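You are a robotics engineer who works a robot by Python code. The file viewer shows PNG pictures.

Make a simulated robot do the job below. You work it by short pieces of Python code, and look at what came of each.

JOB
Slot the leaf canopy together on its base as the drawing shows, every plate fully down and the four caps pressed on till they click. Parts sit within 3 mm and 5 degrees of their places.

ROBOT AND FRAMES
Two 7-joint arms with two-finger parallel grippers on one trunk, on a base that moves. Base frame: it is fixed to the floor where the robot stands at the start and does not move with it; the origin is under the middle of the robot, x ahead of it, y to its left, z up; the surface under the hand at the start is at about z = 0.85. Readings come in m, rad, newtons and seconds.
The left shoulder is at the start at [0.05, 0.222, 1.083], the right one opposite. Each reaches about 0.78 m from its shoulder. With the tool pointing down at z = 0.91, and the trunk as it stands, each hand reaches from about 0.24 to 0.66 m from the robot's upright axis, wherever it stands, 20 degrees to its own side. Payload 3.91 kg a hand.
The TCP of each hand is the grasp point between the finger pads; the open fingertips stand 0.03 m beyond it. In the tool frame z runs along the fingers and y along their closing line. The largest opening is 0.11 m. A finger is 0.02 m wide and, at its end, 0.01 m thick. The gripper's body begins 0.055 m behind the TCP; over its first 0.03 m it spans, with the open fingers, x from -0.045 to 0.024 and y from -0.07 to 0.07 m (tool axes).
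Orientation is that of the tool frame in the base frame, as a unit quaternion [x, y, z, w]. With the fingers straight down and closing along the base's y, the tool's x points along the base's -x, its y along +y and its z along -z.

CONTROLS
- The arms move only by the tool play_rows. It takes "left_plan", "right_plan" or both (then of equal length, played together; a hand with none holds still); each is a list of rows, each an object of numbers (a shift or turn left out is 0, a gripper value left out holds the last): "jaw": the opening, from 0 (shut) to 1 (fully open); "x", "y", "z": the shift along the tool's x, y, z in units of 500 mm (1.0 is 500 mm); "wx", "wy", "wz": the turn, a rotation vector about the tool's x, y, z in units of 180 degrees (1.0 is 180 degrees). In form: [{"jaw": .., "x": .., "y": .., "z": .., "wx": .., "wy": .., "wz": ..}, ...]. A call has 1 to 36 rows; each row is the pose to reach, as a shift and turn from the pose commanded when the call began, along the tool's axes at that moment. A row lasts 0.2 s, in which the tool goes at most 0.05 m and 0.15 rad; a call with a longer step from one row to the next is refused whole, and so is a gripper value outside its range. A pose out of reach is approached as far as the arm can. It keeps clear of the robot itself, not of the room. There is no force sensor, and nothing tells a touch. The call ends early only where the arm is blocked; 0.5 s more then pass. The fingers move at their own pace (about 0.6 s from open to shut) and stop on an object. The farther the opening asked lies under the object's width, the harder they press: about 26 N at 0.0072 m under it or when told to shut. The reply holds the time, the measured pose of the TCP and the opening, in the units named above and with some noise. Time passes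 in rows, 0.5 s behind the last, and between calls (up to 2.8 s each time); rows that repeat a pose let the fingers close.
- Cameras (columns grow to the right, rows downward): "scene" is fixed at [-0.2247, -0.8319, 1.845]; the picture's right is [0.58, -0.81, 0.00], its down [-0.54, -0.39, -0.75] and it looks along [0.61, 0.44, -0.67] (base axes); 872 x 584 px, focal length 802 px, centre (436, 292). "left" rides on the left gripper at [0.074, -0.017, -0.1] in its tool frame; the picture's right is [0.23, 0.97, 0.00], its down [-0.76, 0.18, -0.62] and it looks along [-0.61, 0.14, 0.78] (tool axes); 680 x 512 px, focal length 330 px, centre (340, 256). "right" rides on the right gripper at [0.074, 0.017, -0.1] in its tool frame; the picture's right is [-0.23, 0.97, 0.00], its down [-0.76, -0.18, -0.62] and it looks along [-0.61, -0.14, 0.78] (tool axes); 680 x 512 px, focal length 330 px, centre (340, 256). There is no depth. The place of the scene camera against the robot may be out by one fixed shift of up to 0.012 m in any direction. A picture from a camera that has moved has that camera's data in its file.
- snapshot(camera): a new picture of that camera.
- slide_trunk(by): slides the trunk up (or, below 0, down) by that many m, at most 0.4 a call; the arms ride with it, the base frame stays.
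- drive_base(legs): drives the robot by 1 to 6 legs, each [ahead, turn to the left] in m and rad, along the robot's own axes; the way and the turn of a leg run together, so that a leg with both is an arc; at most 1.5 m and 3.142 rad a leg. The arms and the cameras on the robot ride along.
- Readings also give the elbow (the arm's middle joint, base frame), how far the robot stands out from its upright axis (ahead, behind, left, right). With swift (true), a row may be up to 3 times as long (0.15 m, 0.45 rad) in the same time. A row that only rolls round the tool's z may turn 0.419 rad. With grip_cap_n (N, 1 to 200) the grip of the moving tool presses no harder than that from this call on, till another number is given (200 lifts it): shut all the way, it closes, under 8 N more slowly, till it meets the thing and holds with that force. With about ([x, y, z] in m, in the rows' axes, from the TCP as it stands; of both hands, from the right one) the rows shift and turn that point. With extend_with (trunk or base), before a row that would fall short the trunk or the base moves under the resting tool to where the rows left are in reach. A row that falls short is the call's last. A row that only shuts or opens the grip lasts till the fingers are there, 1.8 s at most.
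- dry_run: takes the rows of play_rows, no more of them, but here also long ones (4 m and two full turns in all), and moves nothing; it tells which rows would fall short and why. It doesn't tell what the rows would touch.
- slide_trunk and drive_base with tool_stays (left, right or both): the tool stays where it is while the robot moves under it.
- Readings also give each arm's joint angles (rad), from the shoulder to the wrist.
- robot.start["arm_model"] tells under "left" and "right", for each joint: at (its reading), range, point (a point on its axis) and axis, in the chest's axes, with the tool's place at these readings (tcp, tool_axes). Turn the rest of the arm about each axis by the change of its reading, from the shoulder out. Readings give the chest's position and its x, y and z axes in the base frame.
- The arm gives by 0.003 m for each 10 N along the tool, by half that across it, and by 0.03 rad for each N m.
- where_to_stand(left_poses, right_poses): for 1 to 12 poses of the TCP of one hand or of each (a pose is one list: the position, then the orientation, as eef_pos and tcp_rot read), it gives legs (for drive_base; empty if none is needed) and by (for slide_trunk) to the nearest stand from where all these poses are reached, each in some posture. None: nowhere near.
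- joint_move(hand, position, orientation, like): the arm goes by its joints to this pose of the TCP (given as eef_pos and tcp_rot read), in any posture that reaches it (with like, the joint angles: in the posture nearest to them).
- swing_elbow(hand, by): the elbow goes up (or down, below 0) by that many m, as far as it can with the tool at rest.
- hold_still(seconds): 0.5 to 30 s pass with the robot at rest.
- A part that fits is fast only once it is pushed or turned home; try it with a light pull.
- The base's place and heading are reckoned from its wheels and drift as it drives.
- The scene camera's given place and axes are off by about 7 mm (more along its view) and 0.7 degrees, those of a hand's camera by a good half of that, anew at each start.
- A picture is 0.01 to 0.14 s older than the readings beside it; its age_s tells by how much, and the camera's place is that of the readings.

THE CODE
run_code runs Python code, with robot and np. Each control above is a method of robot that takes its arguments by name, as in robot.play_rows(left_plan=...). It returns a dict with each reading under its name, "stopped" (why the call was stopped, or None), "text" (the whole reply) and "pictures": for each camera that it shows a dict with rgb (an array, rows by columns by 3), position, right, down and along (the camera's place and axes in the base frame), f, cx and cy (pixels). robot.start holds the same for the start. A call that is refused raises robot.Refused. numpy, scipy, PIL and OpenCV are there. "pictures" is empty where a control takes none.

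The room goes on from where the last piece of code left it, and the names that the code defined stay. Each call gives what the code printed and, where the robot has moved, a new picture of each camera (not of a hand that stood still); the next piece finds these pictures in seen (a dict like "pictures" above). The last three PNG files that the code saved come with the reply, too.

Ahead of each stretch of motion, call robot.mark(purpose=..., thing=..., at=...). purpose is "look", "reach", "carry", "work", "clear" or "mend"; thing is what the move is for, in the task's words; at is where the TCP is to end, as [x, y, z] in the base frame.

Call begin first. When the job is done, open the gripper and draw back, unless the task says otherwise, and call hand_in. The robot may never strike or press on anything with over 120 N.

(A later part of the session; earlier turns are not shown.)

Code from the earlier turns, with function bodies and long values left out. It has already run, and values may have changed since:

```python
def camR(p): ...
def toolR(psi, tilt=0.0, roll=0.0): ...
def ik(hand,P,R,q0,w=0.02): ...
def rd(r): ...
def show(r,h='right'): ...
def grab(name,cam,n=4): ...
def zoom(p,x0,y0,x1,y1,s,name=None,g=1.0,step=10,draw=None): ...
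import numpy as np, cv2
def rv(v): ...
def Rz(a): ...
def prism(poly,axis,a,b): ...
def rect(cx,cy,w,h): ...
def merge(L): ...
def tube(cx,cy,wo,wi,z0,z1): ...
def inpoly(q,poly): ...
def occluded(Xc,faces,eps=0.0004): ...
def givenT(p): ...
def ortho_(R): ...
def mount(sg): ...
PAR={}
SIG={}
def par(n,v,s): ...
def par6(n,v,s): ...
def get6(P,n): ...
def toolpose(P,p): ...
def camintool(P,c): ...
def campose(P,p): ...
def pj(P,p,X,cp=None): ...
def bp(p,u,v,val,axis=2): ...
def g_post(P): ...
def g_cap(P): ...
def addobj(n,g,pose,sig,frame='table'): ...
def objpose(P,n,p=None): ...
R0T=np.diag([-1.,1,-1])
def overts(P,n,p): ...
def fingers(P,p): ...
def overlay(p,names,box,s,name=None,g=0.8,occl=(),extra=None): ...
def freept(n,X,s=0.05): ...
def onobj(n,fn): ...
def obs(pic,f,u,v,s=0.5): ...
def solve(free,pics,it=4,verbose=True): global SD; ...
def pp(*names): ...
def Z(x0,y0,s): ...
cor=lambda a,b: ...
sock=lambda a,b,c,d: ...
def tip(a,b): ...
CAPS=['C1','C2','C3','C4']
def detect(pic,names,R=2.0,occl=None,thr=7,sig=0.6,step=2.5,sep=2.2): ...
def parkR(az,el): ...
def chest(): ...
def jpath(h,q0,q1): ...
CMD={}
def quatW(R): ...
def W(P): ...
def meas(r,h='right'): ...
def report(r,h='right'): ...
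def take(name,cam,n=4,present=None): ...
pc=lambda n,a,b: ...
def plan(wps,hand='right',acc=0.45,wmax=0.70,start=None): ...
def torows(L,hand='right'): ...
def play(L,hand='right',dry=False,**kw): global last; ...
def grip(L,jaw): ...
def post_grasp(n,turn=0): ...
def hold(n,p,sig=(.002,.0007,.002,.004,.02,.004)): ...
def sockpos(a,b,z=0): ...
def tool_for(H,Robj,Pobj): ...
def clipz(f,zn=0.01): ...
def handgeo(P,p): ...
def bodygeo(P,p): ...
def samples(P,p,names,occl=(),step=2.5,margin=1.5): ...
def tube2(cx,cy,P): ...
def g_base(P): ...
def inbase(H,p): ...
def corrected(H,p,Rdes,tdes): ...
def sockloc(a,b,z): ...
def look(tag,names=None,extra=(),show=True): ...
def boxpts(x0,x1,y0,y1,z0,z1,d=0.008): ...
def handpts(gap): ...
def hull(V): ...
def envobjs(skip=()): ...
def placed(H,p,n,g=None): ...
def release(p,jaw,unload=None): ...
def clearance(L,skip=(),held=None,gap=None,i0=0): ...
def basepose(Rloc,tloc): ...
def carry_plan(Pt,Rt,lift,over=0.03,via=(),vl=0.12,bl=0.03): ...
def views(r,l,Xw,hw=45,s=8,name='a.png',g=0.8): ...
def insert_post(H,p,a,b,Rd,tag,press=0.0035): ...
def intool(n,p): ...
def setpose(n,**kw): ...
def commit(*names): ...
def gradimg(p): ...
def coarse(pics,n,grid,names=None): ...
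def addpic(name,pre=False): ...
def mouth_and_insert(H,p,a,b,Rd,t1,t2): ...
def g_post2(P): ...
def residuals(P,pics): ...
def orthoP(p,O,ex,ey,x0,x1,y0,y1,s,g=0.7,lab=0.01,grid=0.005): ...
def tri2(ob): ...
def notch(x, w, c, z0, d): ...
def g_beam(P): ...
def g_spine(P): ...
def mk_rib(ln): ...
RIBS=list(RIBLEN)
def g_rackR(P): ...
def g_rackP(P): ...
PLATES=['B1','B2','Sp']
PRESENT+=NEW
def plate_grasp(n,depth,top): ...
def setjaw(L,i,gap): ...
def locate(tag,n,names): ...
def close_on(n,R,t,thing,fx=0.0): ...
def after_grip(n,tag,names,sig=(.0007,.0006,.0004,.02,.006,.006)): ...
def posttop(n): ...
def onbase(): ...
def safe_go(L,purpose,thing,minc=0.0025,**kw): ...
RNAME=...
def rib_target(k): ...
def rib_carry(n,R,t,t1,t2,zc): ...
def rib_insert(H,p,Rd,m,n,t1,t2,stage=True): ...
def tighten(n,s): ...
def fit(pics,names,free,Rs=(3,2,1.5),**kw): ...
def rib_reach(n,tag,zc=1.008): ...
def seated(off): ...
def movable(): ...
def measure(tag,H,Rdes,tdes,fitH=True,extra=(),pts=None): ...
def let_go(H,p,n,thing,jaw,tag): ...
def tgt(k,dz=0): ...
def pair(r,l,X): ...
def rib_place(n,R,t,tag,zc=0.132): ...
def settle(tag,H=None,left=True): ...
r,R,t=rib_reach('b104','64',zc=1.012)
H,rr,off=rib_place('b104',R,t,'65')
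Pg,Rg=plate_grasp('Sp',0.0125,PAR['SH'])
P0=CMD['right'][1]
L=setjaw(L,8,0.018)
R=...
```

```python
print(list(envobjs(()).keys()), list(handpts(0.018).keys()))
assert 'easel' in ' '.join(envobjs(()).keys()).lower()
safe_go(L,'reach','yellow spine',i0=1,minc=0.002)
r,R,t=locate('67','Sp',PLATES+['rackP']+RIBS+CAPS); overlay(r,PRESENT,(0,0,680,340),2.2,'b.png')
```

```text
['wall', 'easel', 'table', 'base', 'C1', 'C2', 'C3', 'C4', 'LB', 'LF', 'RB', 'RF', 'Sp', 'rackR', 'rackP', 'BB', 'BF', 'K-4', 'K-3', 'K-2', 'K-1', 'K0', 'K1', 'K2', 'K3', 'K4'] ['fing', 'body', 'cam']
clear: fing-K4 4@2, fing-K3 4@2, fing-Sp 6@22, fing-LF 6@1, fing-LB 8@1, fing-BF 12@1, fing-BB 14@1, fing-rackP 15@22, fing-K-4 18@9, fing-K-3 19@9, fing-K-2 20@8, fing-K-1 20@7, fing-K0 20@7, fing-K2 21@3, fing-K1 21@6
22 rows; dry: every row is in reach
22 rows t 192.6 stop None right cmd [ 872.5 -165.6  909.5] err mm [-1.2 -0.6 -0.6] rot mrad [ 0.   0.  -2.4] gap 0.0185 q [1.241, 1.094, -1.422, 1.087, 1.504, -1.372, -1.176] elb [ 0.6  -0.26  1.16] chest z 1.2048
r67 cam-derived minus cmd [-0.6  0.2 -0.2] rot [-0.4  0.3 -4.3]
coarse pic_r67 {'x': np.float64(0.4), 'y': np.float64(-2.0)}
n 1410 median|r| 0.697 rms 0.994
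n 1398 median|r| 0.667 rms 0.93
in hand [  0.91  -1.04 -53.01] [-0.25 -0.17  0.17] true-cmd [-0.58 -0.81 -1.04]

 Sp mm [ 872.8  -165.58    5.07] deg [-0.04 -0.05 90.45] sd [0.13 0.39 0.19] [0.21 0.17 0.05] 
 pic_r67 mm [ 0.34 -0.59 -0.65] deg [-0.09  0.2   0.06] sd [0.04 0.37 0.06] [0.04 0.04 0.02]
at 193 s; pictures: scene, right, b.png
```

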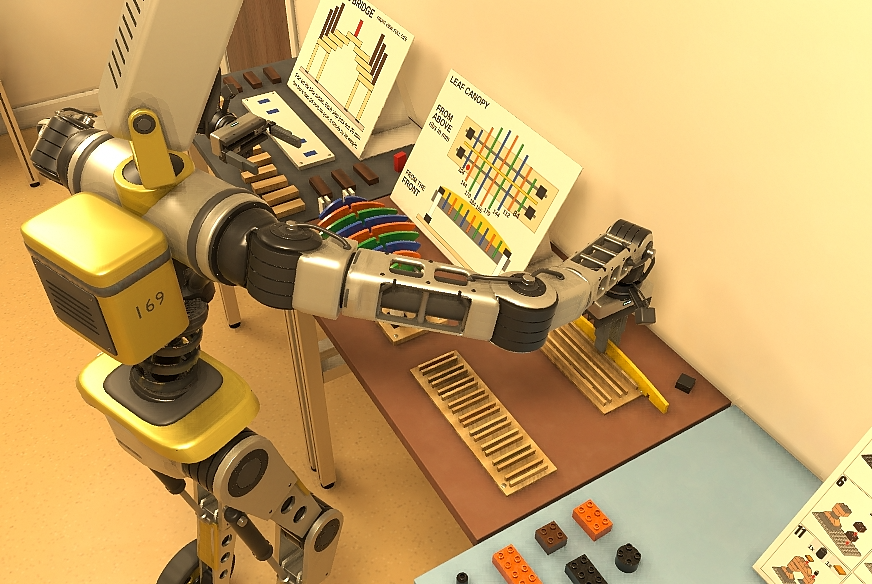

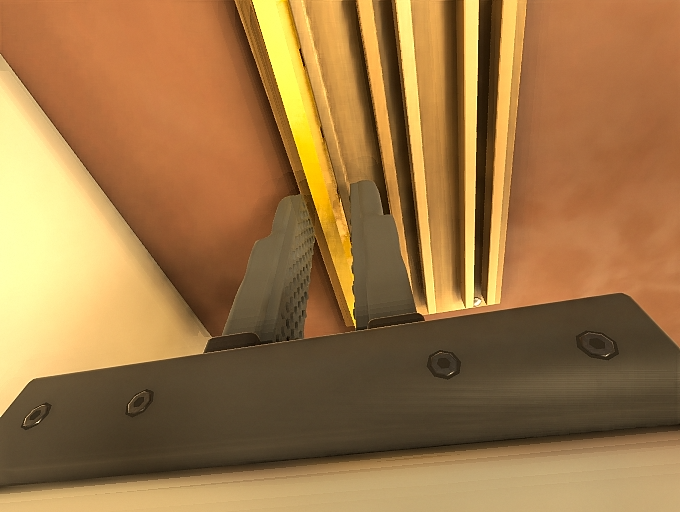

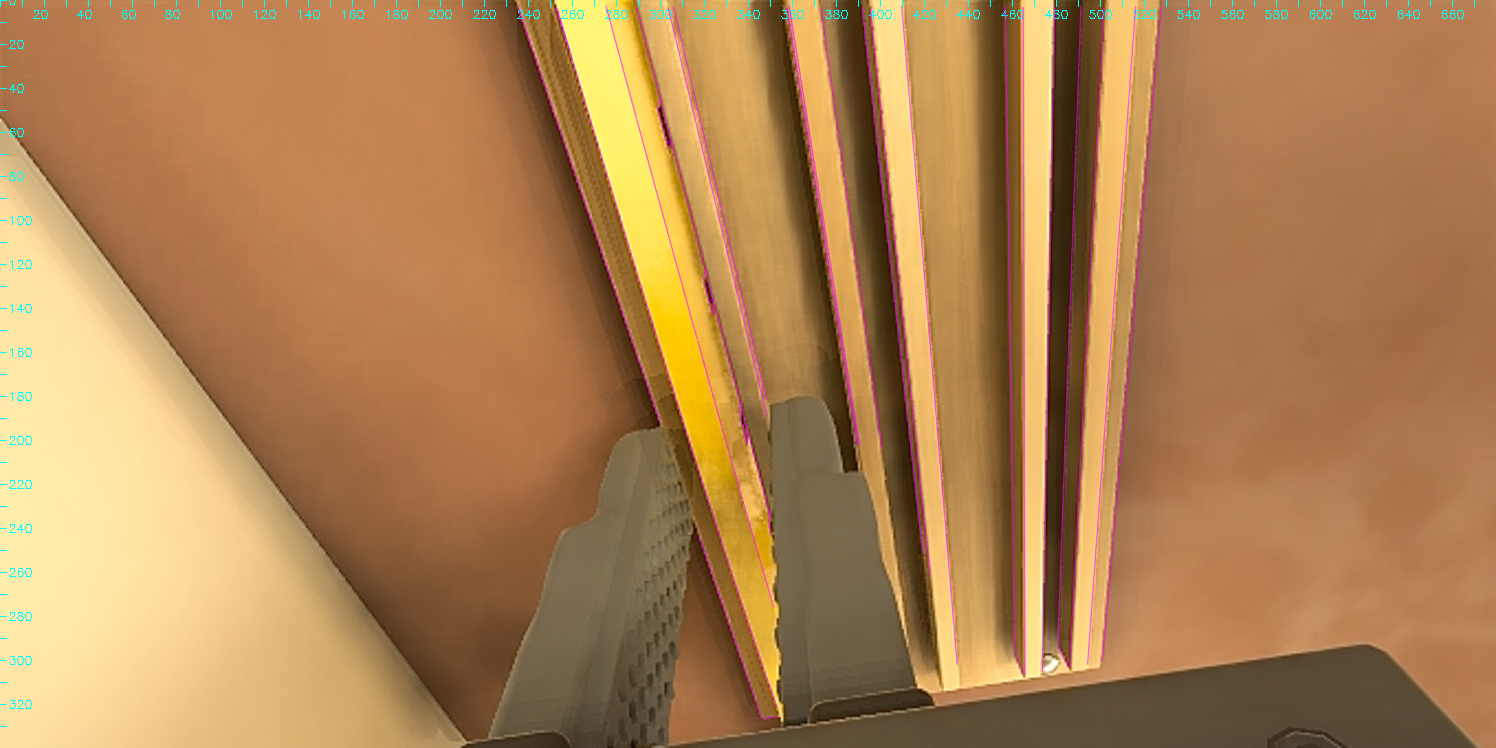

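```python
commit('Sp'); R0_,P0=CMD['right']; top=t+R@[0,0,0.03]
Pn=P0+R0_@R0T@np.array([0,top[1]+0.0004,0.0006]); print(top,Pn-P0)
robot.mark(purpose='reach',thing='yellow spine',at=W(Pn)); play([(Pn,R0_,None),(Pn,R0_,0.0)])
H,r=after_grip('Sp','68',PLATES+['rackP']+RIBS+CAPS,sig=(.001,.0006,.0004,.02,.004,.004))
overlay(r,PRESENT,(150,0,550,340),3,'b.png')
def sp_target(dz=0):
    pts=[]
    for k in range(-4,5):
        d=get6(PAR,'K%d'%k); pts.append(d[:3]+Rz(d[5])@rv([d[3],d[4],0])@[0,0,PAR['rH']])
    pts=np.array(pts); ks=np.arange(-4,5)*PAR['pitch']
    a=np.polyfit(ks,pts[:,0],1); m=pts.mean(0)
    return Rz(np.pi/2-a[0]),m+[0,0,dz],pts
print(sp_target()[1]*1e3); print((sp_target()[2]-np.outer(np.arange(-4,5),[0,PAR['pitch'],0]))*1e3)
Rd,m,_=sp_target(); Pt,Rt=tool_for(H,*basepose(Rd,m+[0,0,0.0035])); print(Pt)
P0=CMD['right'][1]; zt_=Pt[2]+0.014
L=plan([dict(P=P0+[0,0,0.014],v=0.05),dict(P=P0+[0,0,0.075],v=0.14,b=0.04),dict(P=[0.645,-0.13,zt_],b=0.07,R=Rt),dict(P=[Pt[0],Pt[1],zt_],b=0.012),dict(P=Pt,v=0.05)])
clearance(L,held=H,i0=3); play(L,dry=True);
```

```text
[ 0.0008 -0.0009 -0.023 ] [0.0005 0.     0.0006]
2 rows t 193.2 stop None right cmd [ 873.  -165.6  910.1] err mm [ 0.2 -1.4  0.2] rot mrad [ 0.   0.  -2.4] gap 0.0054 q [1.243, 1.093, -1.421, 1.082, 1.504, -1.375, -1.18] elb [ 0.6  -0.26  1.16] chest z 1.2048
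r68 cam-derived minus cmd [-0.5 -0.1  0.6] rot [-0.8  0.4 -4.3]
coarse pic_r68 {'x': np.float64(0.0), 'y': np.float64(-2.0)}
n 1188 median|r| 0.869 rms 1.024

 hSp mm [  1.73  -0.1  -54.15] deg [-0.23 -0.18  0.16] sd [0. 0. 0.] [0. 0. 0.] 
coarse hSp {'y': np.float64(-0.3)}
n 1338 median|r| 0.782 rms 0.966

 hSp mm [  1.8   -0.2  -54.23] deg [ 0.34 -0.21  0.08] sd [0.99 0.13 0.36] [0.19 0.22 0.07] 
[ -0.5071   0.4128 115.0305]
[[ -0.8282  -0.0269 115.1779]
 [ -0.7573   0.4252 115.0219]
 [ -0.5985   0.2492 114.9657]
 [ -0.6413   0.7589 115.266 ]
 [ -0.6904   0.7659 115.2467]
 [ -0.271    0.1787 114.8733]
 [ -0.1245   0.254  114.8979]
 [ -0.1662   0.4981 114.8004]
 [ -0.4866   0.6123 115.0243]]
[0.6244 0.2222 1.0232]
clear: part-K-1 3@20, part-K0 3@20, part-K-3 4@20, part-K-4 4@20, part-K-2 4@20, part-K2 4@20, part-K4 4@20, part-K1 4@20, part-K3 4@20, part-RF 18@20, part-rackP 19@3, part-easel 19@6, part-LB 19@20, part-RB 19@20, part-LF 19@20, part-C2 20@3, part-BF 24@20, part-BB 24@20
20 rows; dry: every row is in reach
at 193 s; pictures: scene, right, b.png
```

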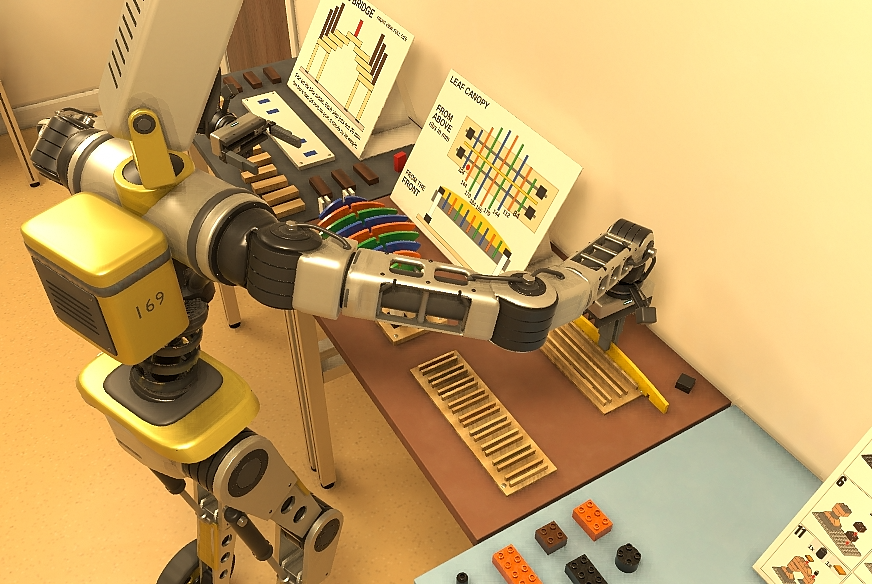

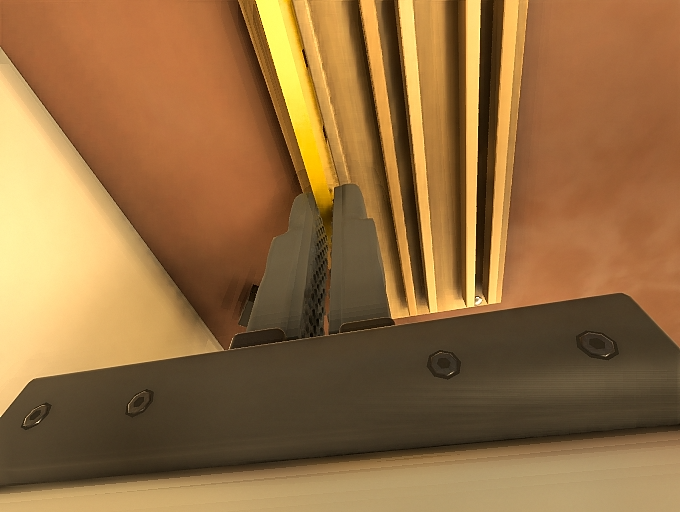

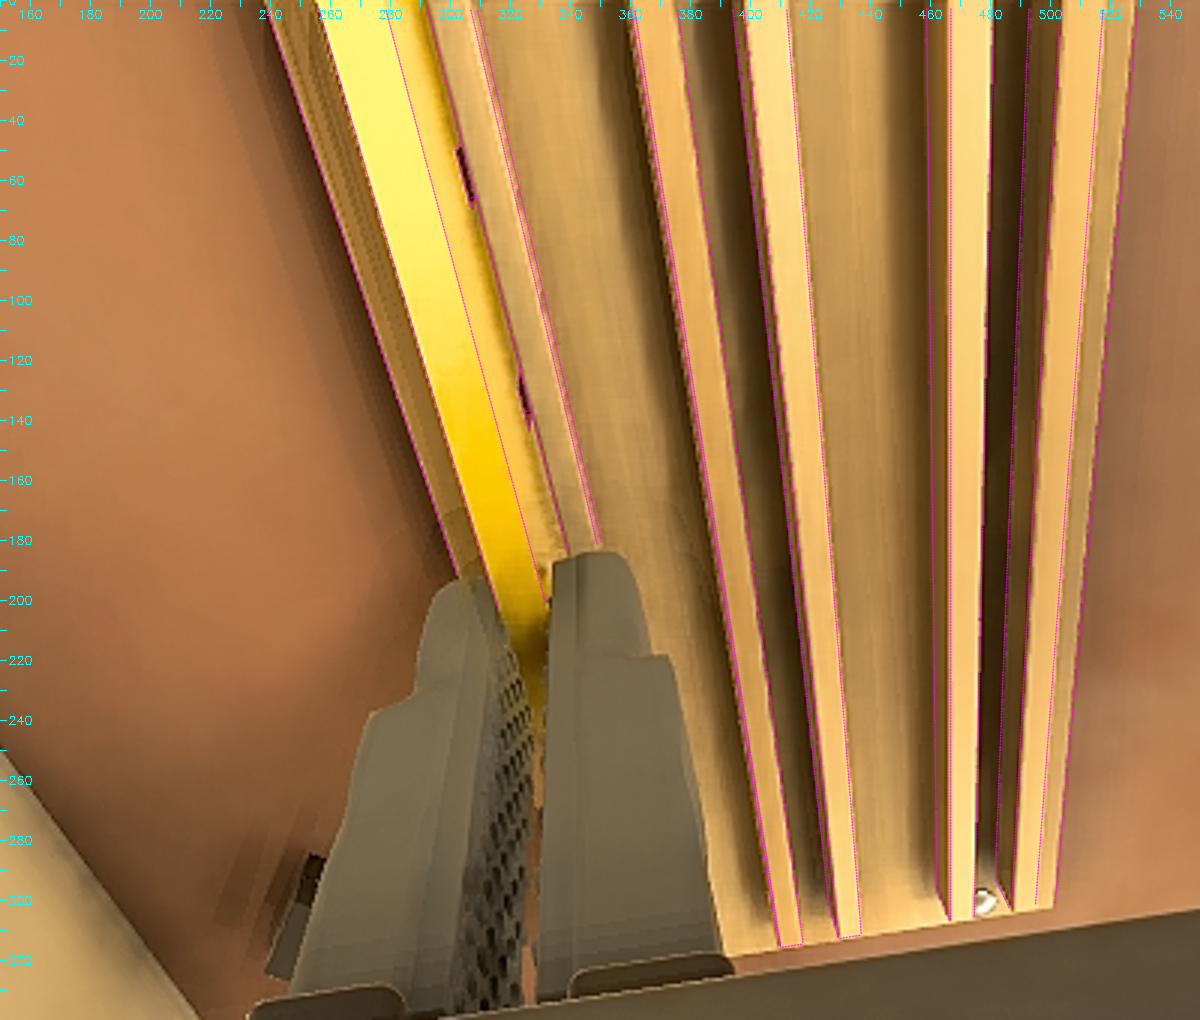

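```python
L=plan([dict(P=P0+[0,0,0.014],v=0.05),dict(P=P0+[0,0,0.075],v=0.14,b=0.04),dict(P=[0.645,-0.15,zt_],b=0.07,R=Rt),dict(P=[Pt[0],Pt[1],zt_],b=0.012),dict(P=Pt,v=0.05)])
safe_go(L,'carry','yellow spine',held=H,i0=3,minc=0.002)
SE_=[[0.112,0,0],[-0.112,0,0]]
p,l=measure('69',H,None,lambda:sp_target()[:2],pts=SE_)
overlay(p,PRESENT,(150,0,550,340),3,'b.png'); overlay(l,PRESENT,(260,40,440,200),6,'a.png')
```

```text
clear: part-K-1 3@20, part-K0 3@20, part-K-3 4@20, part-K-4 4@20, part-K-2 4@20, part-K2 4@20, part-K4 4@20, part-K1 4@20, part-K3 4@20, part-RF 18@20, part-LB 19@20, part-RB 19@20, part-LF 19@20, part-rackP 19@3, part-C2 20@3, part-easel 23@6, part-BF 24@20, part-BB 24@20
20 rows; dry: every row is in reach
20 rows t 197.5 stop None right cmd [ 624.4  222.2 1023.2] err mm [-0.8  0.8 -0.3] rot mrad [ 1.6 -4.6 -0. ] gap 0.0055 q [1.504, 0.403, -1.449, 1.791, 1.525, -1.681, 0.215] elb [ 0.67 -0.06  1.18] chest z 1.2001
r69 cam-derived minus cmd [-1.4  0.9  0.6] rot [ 1.4 -3.1  1. ]
l69 cam-derived minus cmd [ 0.3 -0.6  0.2] rot [-0.6  1.   1.5]
coarse pic_r69 {'x': np.float64(-0.8), 'y': np.float64(0.4)}
n 2051 median|r| 0.201 rms 0.387
OFFSET mm [-1.68  1.85  3.59] deg [-0.11 -0.31  0.05] true-cmd [-1.74  0.75  0.22]

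 hSp mm [  2.48  -0.26 -54.44] deg [ 0.22 -0.07  0.07] sd [0.6  0.07 0.27] [0.08 0.14 0.06] 
 pic_r69 mm [-0.67 -0.11  0.04] deg [-0.04 -0.   -0.02] sd [0.16 0.17 0.15] [0.06 0.05 0.04] 
 BB mm [25.91  0.19 64.29] deg [-0.05 -0.06 90.01] sd [0.12 0.16 0.23] [0.16 0.05 0.06] 
 BF mm [-26.08   0.11  64.19] deg [-0.31  0.02 89.95] sd [0.22 0.15 0.22] [0.42 0.05 0.05] 
  ends [array([-1.77,  1.85,  3.38]), array([-1.58,  1.85,  3.8 ])]
at 198 s; pictures: scene, right, b.png, a.png
```

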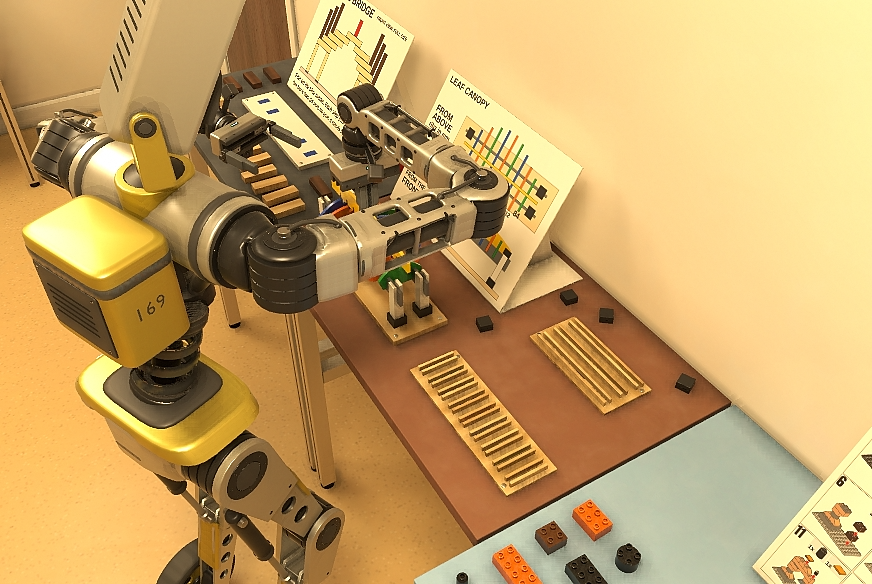

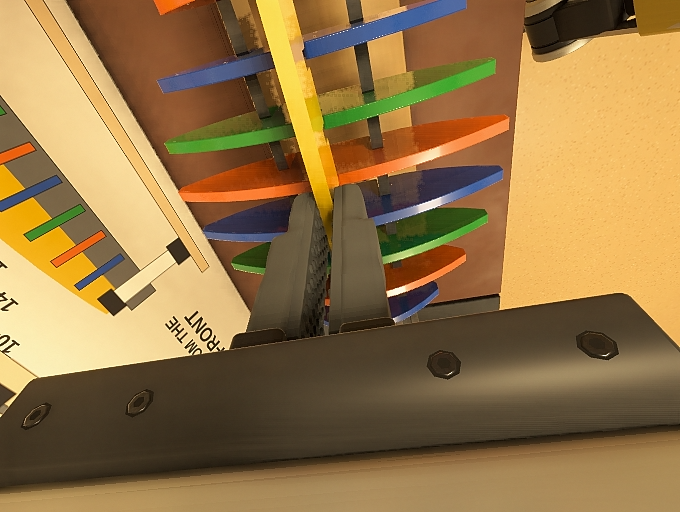

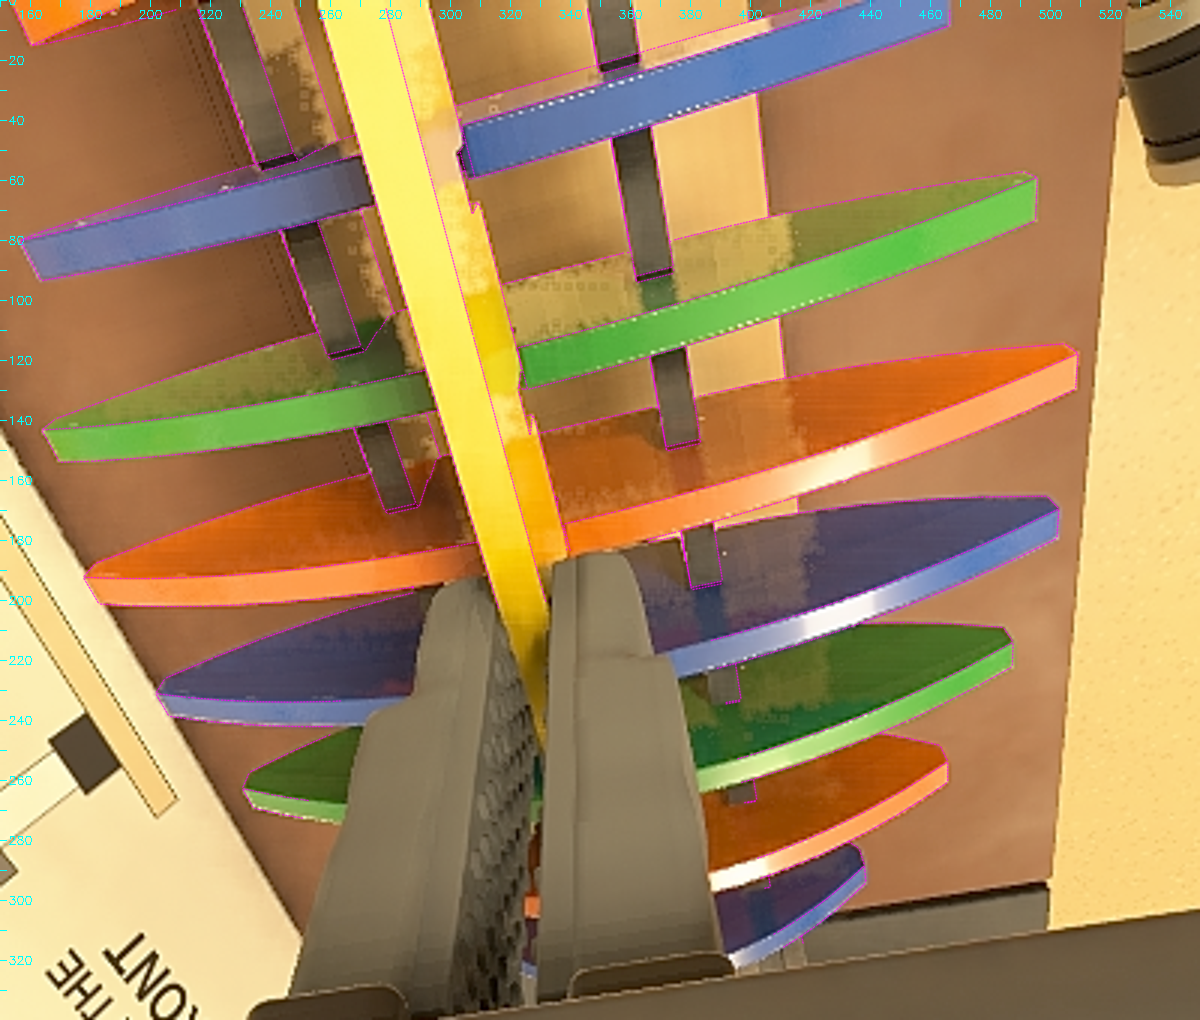

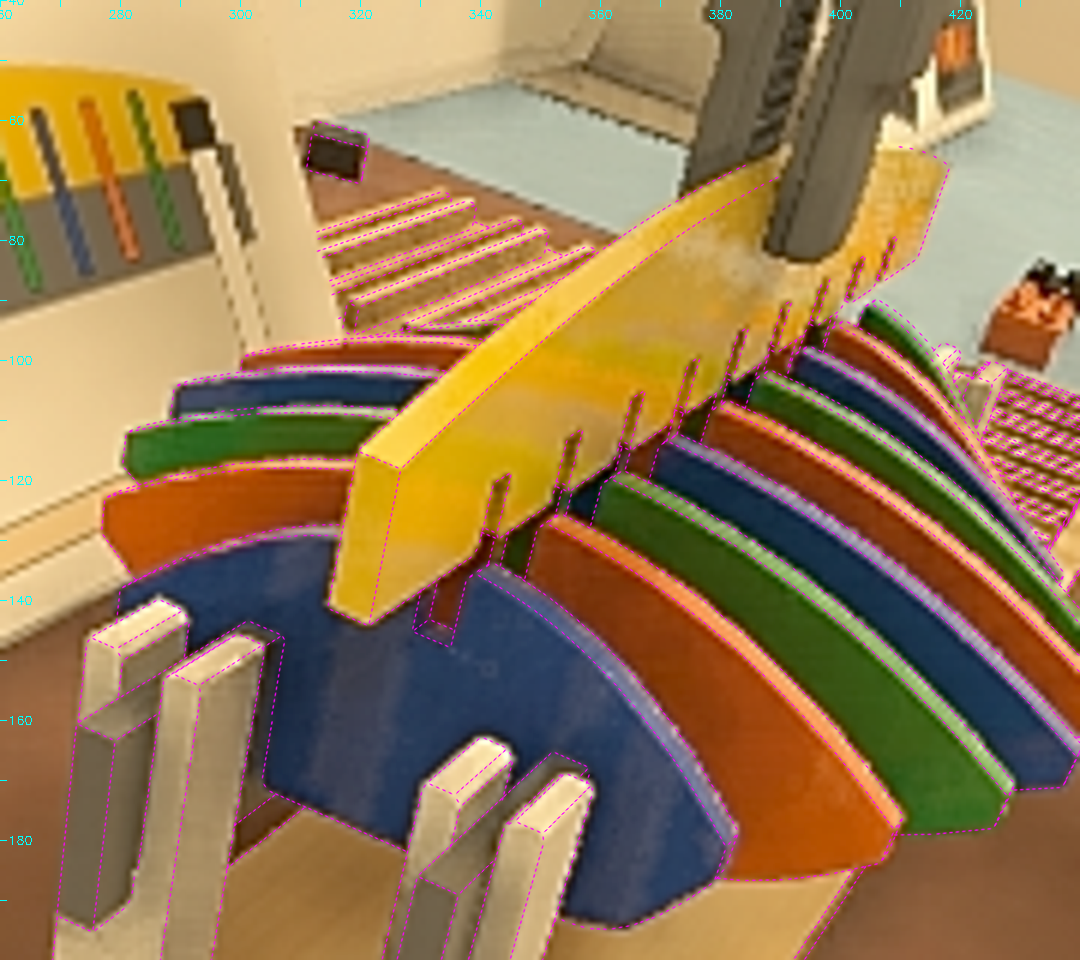

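```python
SIG[H+'.x']=0.003
fit(['r69','l69'],onbase()+[H],['pic_r69','pic_l69']+movable()+[H],Rs=(1.5,1.2,1.2),step=1.2); pp(H)
Rd,m,pts=sp_target(); print((inbase(H,p)[1]-m)*1e3); print((pts-np.outer(np.arange(-4,5),[0,PAR['pitch'],0]))*1e3)
overlay(p,PRESENT,(280,30,350,160),9,'b.png'); zoom(p,(280,30,350,160),9,'a.png')
```

```text
n 4275 median|r| 0.188 rms 0.351
n 4325 median|r| 0.186 rms 0.346

 hSp mm [  2.99  -0.25 -54.42] deg [ 0.24 -0.13  0.08] sd [0.54 0.05 0.23] [0.06 0.11 0.05] 
[-1.6871  2.3723  3.5749]
[[ -0.8282  -0.0269 115.1779]
 [ -0.5252  -0.123  115.0665]
 [ -0.3787  -0.1712 114.9467]
 [ -0.1869  -0.2435 115.075 ]
 [ -0.5543  -0.1357 114.8197]
 [ -0.2326  -0.059  114.8043]
 [  0.0069  -0.0777 114.8178]
 [  0.0091   0.2232 114.7101]
 [ -0.2432   0.2494 114.8439]]
Traceback (most recent call last):
  File "code84", line 4, in <module>
    overlay(p,PRESENT,(280,30,350,160),9,'b.png'); zoom(p,(280,30,350,160),9,'a.png')
                                                   ~~~~^^^^^^^^^^^^^^^^^^^^^^^^^^^^^^
TypeError: zoom() missing 2 required positional arguments: 'y1' and 's'
at 198 s; pictures: b.png
```

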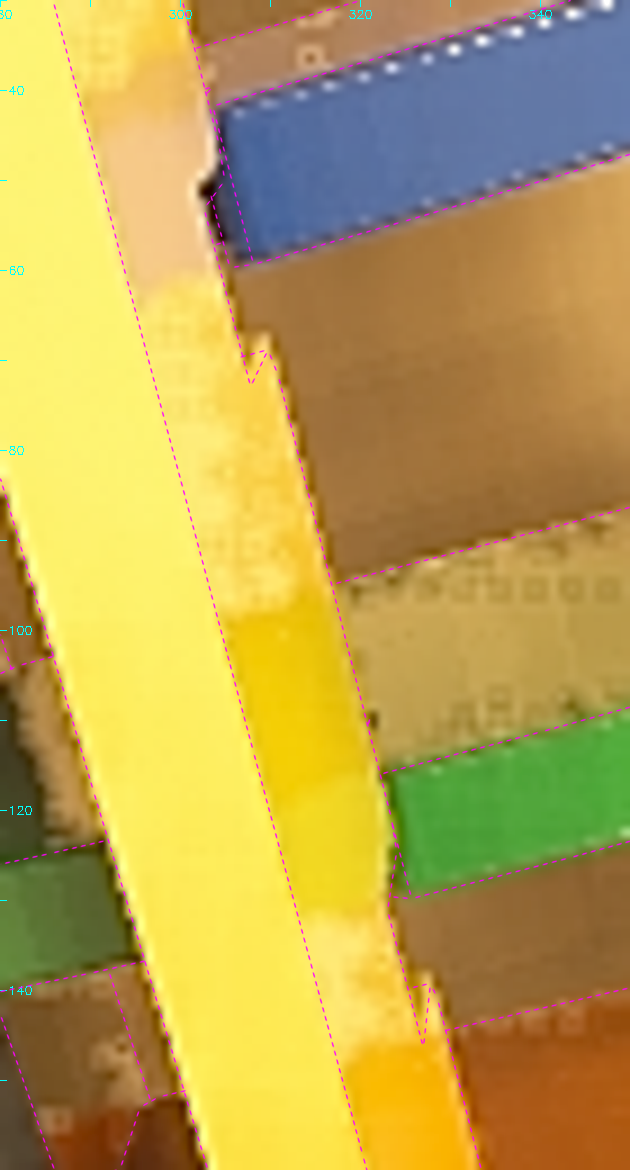

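```python
commit(*movable()); commit(H); setpose(H,x=0.00245); SIG[H+'.x']=0.0003
fit(['r69','l69'],onbase()+[H],['pic_r69','pic_l69',H],Rs=(1.2,),step=1.5); commit(H); pp(H)
Rd,m,_=sp_target(); DEP=PAR['rE']+PAR['SD']; print((inbase(H,p)[1]-m)*1e3,DEP)
Pa,Ra=corrected(H,p,Rd,m+[0,0,0.0012])
robot.mark(purpose='carry',thing='yellow spine',at=W(Pa-[0,0,DEP+0.0012]))
play(plan([dict(P=Pa,R=Ra,v=0.012),dict(P=Pa-[0,0,0.0082],v=0.02)]))
p,l=measure('70',H,None,lambda:sp_target(-DEP)[:2],pts=SE_)
overlay(p,PRESENT,(230,0,400,200),5,'b.png'); overlay(l,PRESENT,(260,40,440,200),6,'a.png')
```

```text
n 3345 median|r| 0.188 rms 0.345

 hSp mm [  2.57  -0.27 -54.44] deg [ 0.22 -0.08  0.05] sd [0.26 0.05 0.21] [0.06 0.1  0.04] 
[-1.6567  1.958   3.5553] 0.02201976244783241
4 rows t 198.8 stop None right cmd [ 626.4  220.2 1012.6] err mm [-0.3  0.6  0.1] rot mrad [ 4.  -0.5  3.5] gap 0.0055 q [1.482, 0.421, -1.457, 1.794, 1.506, -1.66, 0.201] elb [ 0.66 -0.07  1.17] chest z 1.2001
r70 cam-derived minus cmd [-1.3 -0.6 -0.2] rot [ 5.8 -1.9  0.6]
l70 cam-derived minus cmd [ 0.3 -0.6 -0.1] rot [-1.1  1.3  1.4]
coarse pic_r70 {'x': np.float64(0.4), 'y': np.float64(0.4)}
n 2034 median|r| 0.172 rms 0.358
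OFFSET mm [ 1.   -0.18 14.8 ] deg [0.21 0.   0.07] true-cmd [-0.66 -0.01 -0.  ]

 hSp mm [  2.4   -0.3  -54.52] deg [ 0.17 -0.06  0.05] sd [0.18 0.06 0.26] [0.08 0.13 0.05] 
 pic_r70 mm [0.11 0.   0.05] deg [-0.05 -0.03  0.08] sd [0.15 0.16 0.16] [0.06 0.05 0.04] 
 BB mm [26.01 -0.01 64.24] deg [-0.24 -0.06 89.96] sd [0.12 0.15 0.23] [0.16 0.05 0.06] 
 BF mm [-26.14  -0.05  64.22] deg [ 0.01  0.   89.95] sd [0.22 0.15 0.22] [0.42 0.05 0.05] 
  ends [array([ 0.86, -0.18, 15.21]), array([ 1.14, -0.18, 14.38])]
at 199 s; pictures: scene, right, b.png, a.png
```

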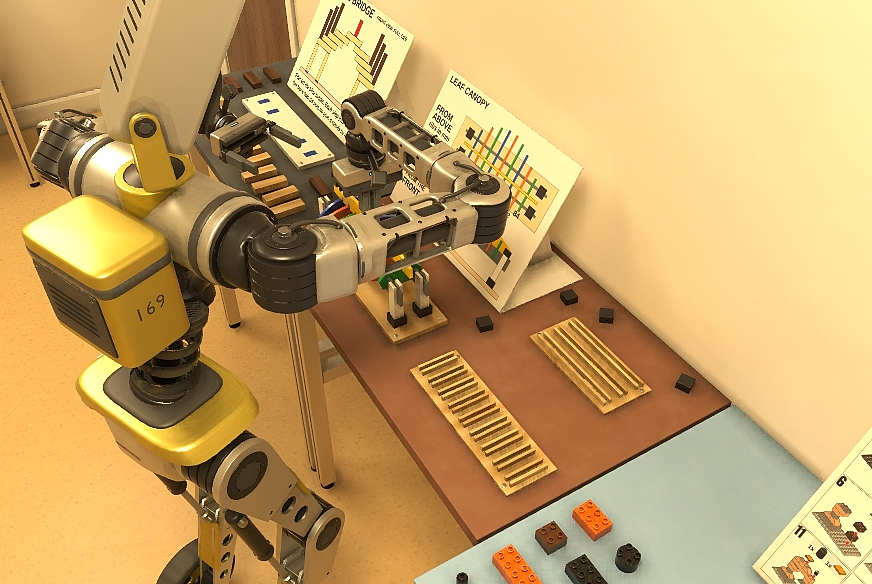

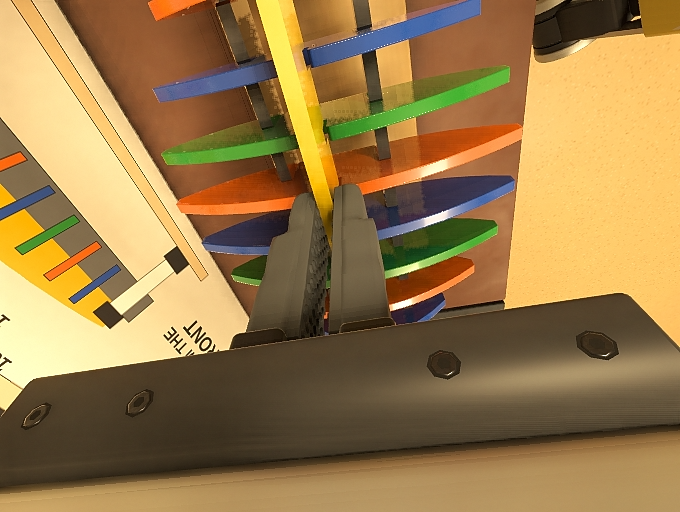

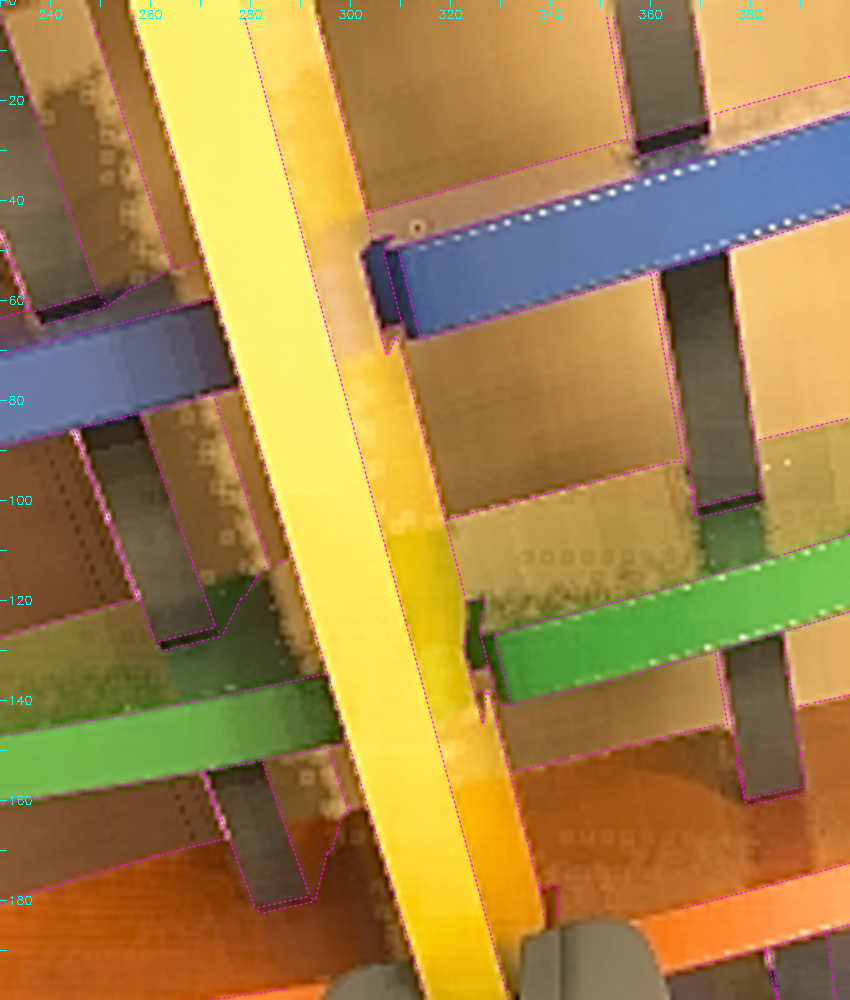

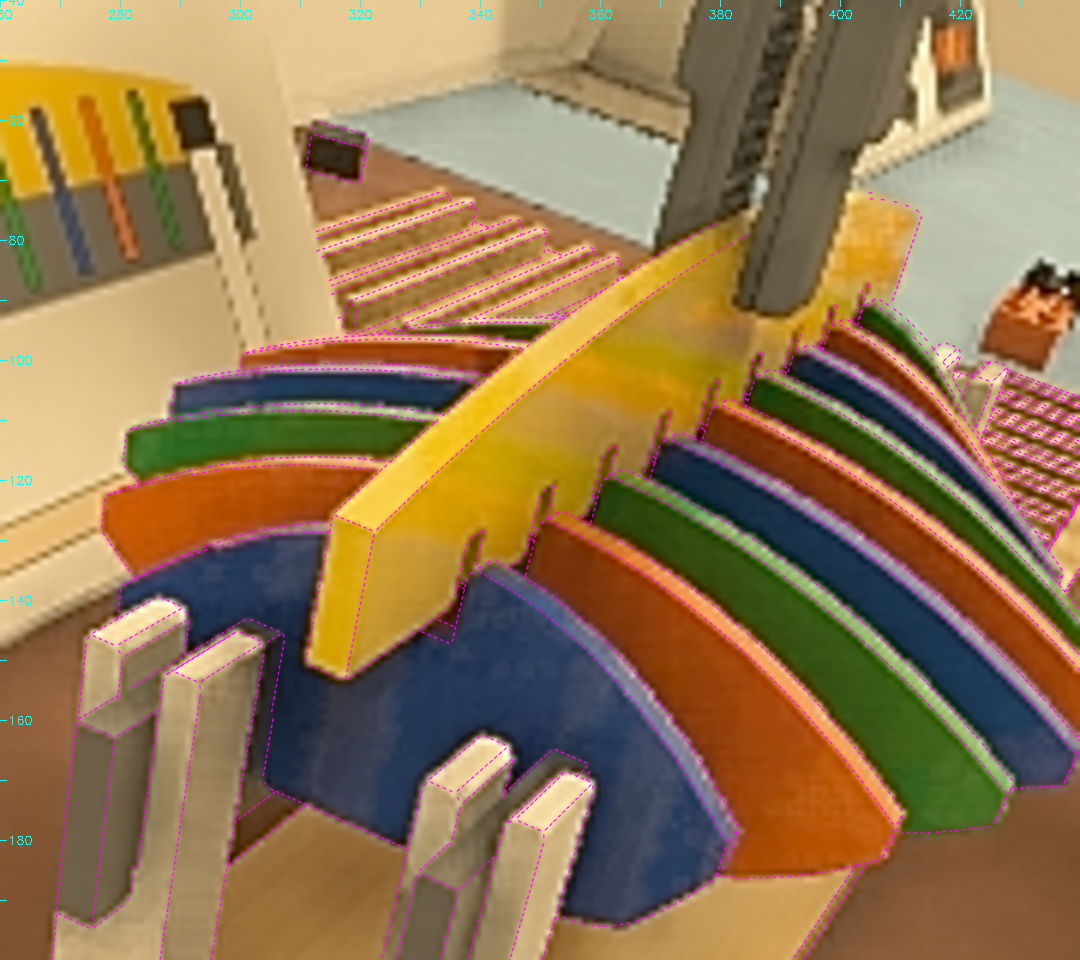

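```python
commit(H)
Rd,seat,_=sp_target(-DEP); off=inbase(H,p)[1]-seat
Pa,Ra=corrected(H,p,Rd,seat+[off[0]*0.2,off[1]*0.2,off[2]-0.0015]); Pb=Pa-[0,0,off[2]-0.0015+0.004]
robot.mark(purpose='work',thing='yellow spine',at=W(Pb+[0,0,0.004])); play(plan([dict(P=Pa,R=Ra,v=0.010),dict(P=Pb,v=0.018)]))
p,l=measure('71',H,None,lambda:sp_target(-DEP)[:2],pts=SE_)
overlay(p,PRESENT,(150,0,550,340),3,'b.png'); overlay(l,PRESENT,(260,40,440,200),6,'a.png')
```

```text
6 rows t 200.2 stop None right cmd [625.6 220.5 993.8] err mm [-0.3  0.9  4.3] rot mrad [ 4.4 -5.5  4.8] gap 0.0055 q [1.456, 0.412, -1.478, 1.785, 1.473, -1.642, 0.201] elb [ 0.66 -0.06  1.17] chest z 1.2
r71 cam-derived minus cmd [-1.3  1.1  3. ] rot [ 4.5 -5.3  4.3]
l71 cam-derived minus cmd [-0.  -0.7  0.2] rot [-0.4  0.8  1.5]
coarse pic_r71 {'x': np.float64(0.4), 'y': np.float64(-0.4)}
n 2220 median|r| 0.177 rms 0.346
OFFSET mm [ 0.49  0.3  -0.51] deg [-0.   -0.31  0.09] true-cmd [-0.42  0.84  3.42]

 hSp mm [  2.39  -0.36 -54.51] deg [ 0.06 -0.08  0.01] sd [0.27 0.06 0.25] [0.08 0.12 0.05] 
 pic_r71 mm [ 0.38 -0.18 -0.21] deg [ 0.01 -0.03 -0.02] sd [0.14 0.15 0.15] [0.06 0.06 0.04] 
 BB mm [26.13  0.   64.18] deg [-0.21 -0.06 89.94] sd [0.12 0.15 0.23] [0.14 0.05 0.06] 
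 BF mm [-26.01  -0.07  64.26] deg [ 0.01  0.   89.99] sd [0.21 0.15 0.2 ] [0.4  0.05 0.05] 
  ends [array([ 0.31,  0.3 , -0.51]), array([ 0.67,  0.3 , -0.5 ])]
at 200 s; pictures: scene, right, b.png, a.png
```

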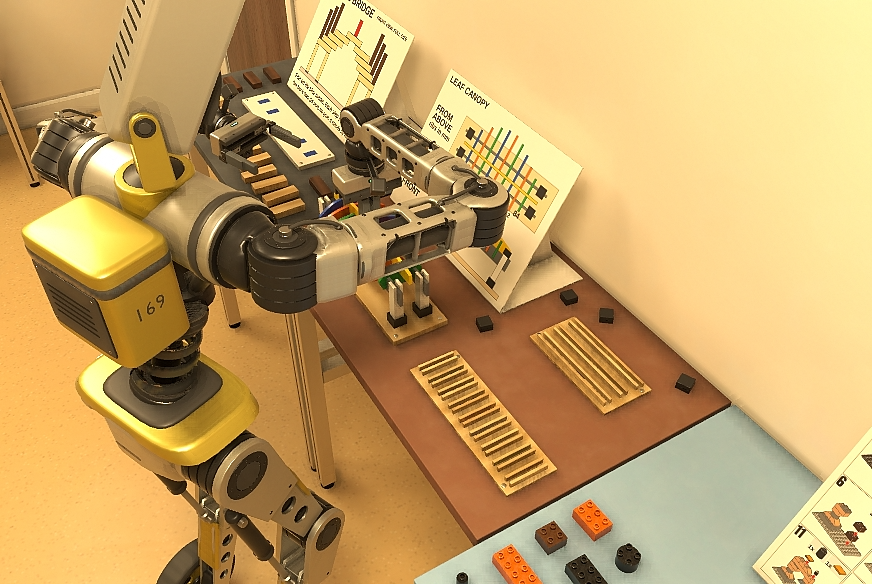

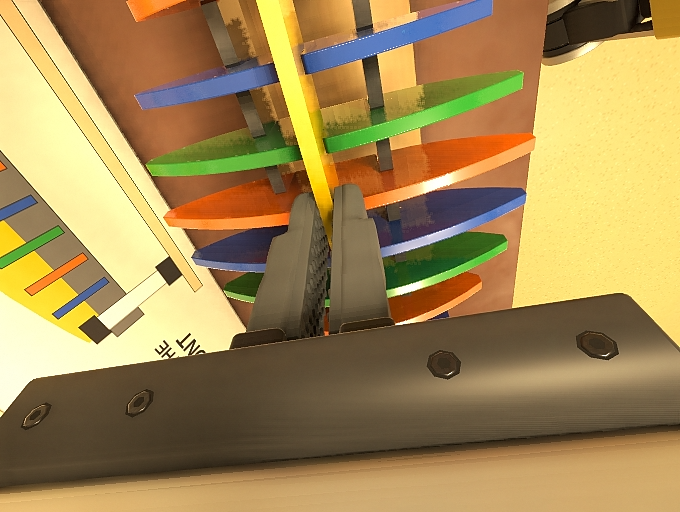

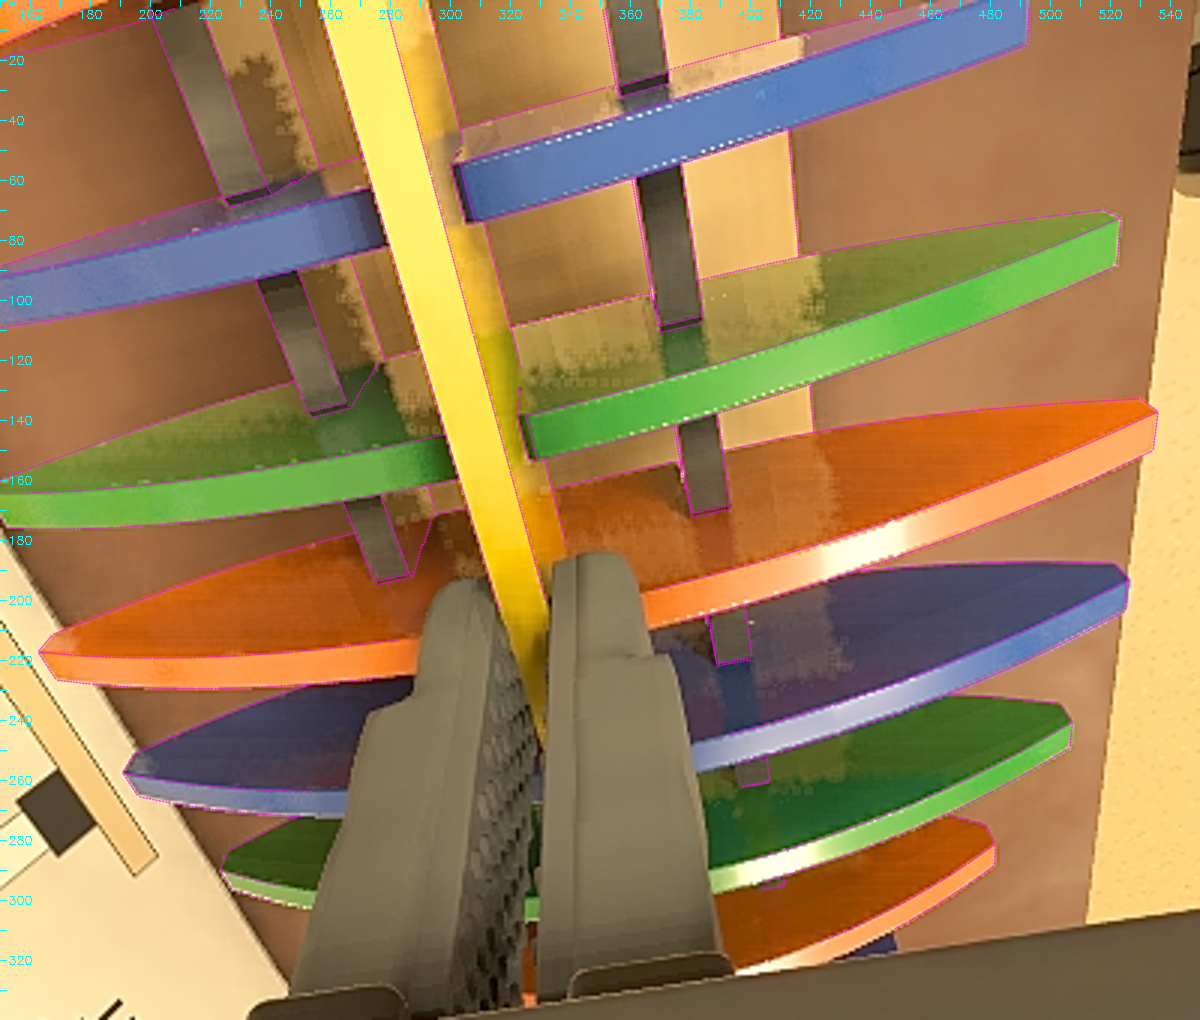

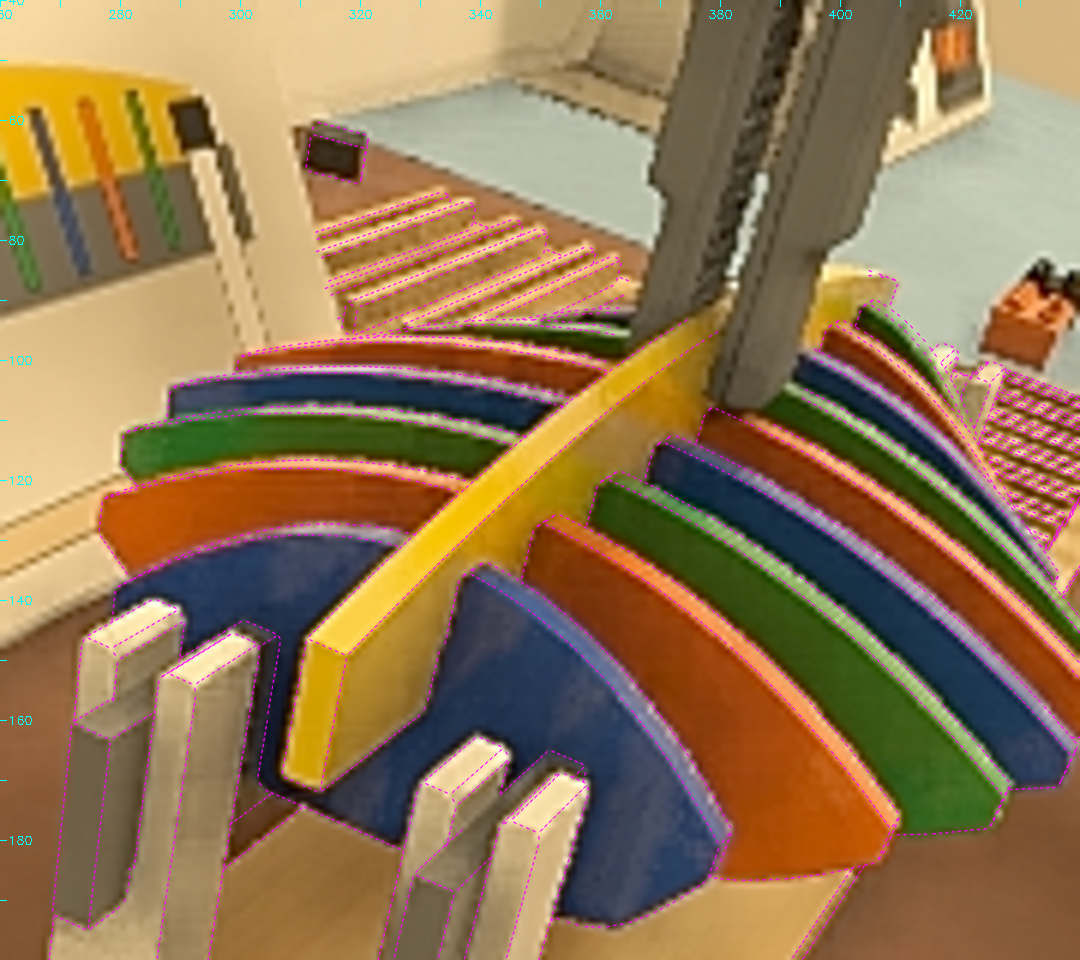

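```python
let_go(H,p,'SPN','yellow spine',0.018,'72')
pp('LB','LF','RB','RF')
for n in ['LB','LF','RB','RF']: print(n,posttop(n)*1e3)
```

```text
2 rows t 201.2 stop None right cmd [625.6 220.5 996.7] err mm [ 0.7  0.4 -0.5] rot mrad [ 1.1 -3.3  2. ] gap 0.0174 q [1.454, 0.414, -1.478, 1.785, 1.471, -1.642, 0.199] elb [ 0.67 -0.06  1.17] chest z 1.1999
r72 cam-derived minus cmd [ 0.   0.2 -1.2] rot [ 1.4 -6.   3.1]
l72 cam-derived minus cmd [ 0.3 -0.7  0.1] rot [-0.9  1.3  1.2]
coarse pic_r72 {'x': np.float64(0.4), 'y': np.float64(0.4)}
n 2228 median|r| 0.165 rms 0.344

 BB mm [26.05  0.03 64.14] deg [-0.22 -0.07 89.96] sd [0.12 0.15 0.21] [0.13 0.05 0.06] 
 BF mm [-26.09  -0.04  64.23] deg [-0.03  0.   89.96] sd [0.22 0.15 0.22] [0.43 0.05 0.06] 
 K-4 mm [  -0.57 -112.02   68.73] deg [ 0.22 -0.32  0.67] sd [0.6 0.4 0.4] [0.69 0.29 0.34] 
 K-3 mm [ -0.17 -84.23  68.68] deg [-0.06 -0.03  0.14] sd [0.25 0.26 0.38] [0.27 0.29 0.25] 
 K-2 mm [ -0.11 -56.    68.49] deg [ 0.18 -0.15 -0.06] sd [0.11 0.14 0.21] [0.09 0.11 0.05] 
 K-1 mm [ -0.01 -27.97  68.44] deg [ 0.15 -0.19 -0.08] sd [0.1  0.14 0.2 ] [0.09 0.11 0.05] 
 K0 mm [ 0.    0.24 68.23] deg [ 0.34 -0.19 -0.09] sd [0.1  0.15 0.2 ] [0.11 0.11 0.07] 
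 K1 mm [ 0.16 28.28 68.15] deg [ 0.07 -0.12 -0.01] sd [0.14 0.17 0.2 ] [0.18 0.17 0.11] 
 K2 mm [ 0.18 56.44 68.31] deg [ 0.41 -0.12  0.11] sd [0.15 0.25 0.17] [0.32 0.15 0.14] 
 K3 mm [ 0.12 84.48 68.16] deg [ 0.43 -0.02 -0.03] sd [0.19 0.29 0.19] [0.43 0.18 0.21] 
 K4 mm [  0.27 111.87  68.32] deg [-0.85 -0.   -0.04] sd [0.24 0.34 0.23] [0.53 0.22 0.3 ] 
 SPN mm [ 0.26  0.36 92.45] deg [-0.22  0.   89.87] sd [0.11 0.32 0.25] [0.1  0.13 0.05] 
 LB mm [ 26.35 144.65  12.72] deg [-0.53  0.35 90.06] sd [0.16 0.19 0.18] [0.18 0.28 0.25] 
 LF mm [-25.99 144.56  12.6 ] deg [-0.29  0.28 89.85] sd [0.15 0.19 0.18] [0.16 0.31 0.25] 
 RB mm [  26.52 -143.87   13.39] deg [-0.64  0.79 90.03] sd [0.2 0.2 0.2] [0.46 0.46 0.29] 
 RF mm [ -26.02 -144.8    13.23] deg [  0.1   -0.81 -90.25] sd [0.2 0.2 0.2] [0.46 0.46 0.29] 
LB [ 25.5194 145.1966 101.9855]
LF [-26.4383 144.993  101.8711]
RB [  25.5287 -142.6394  102.6462]
RF [ -26.169  -143.5296  102.4907]
at 201 s; pictures: scene, right
```

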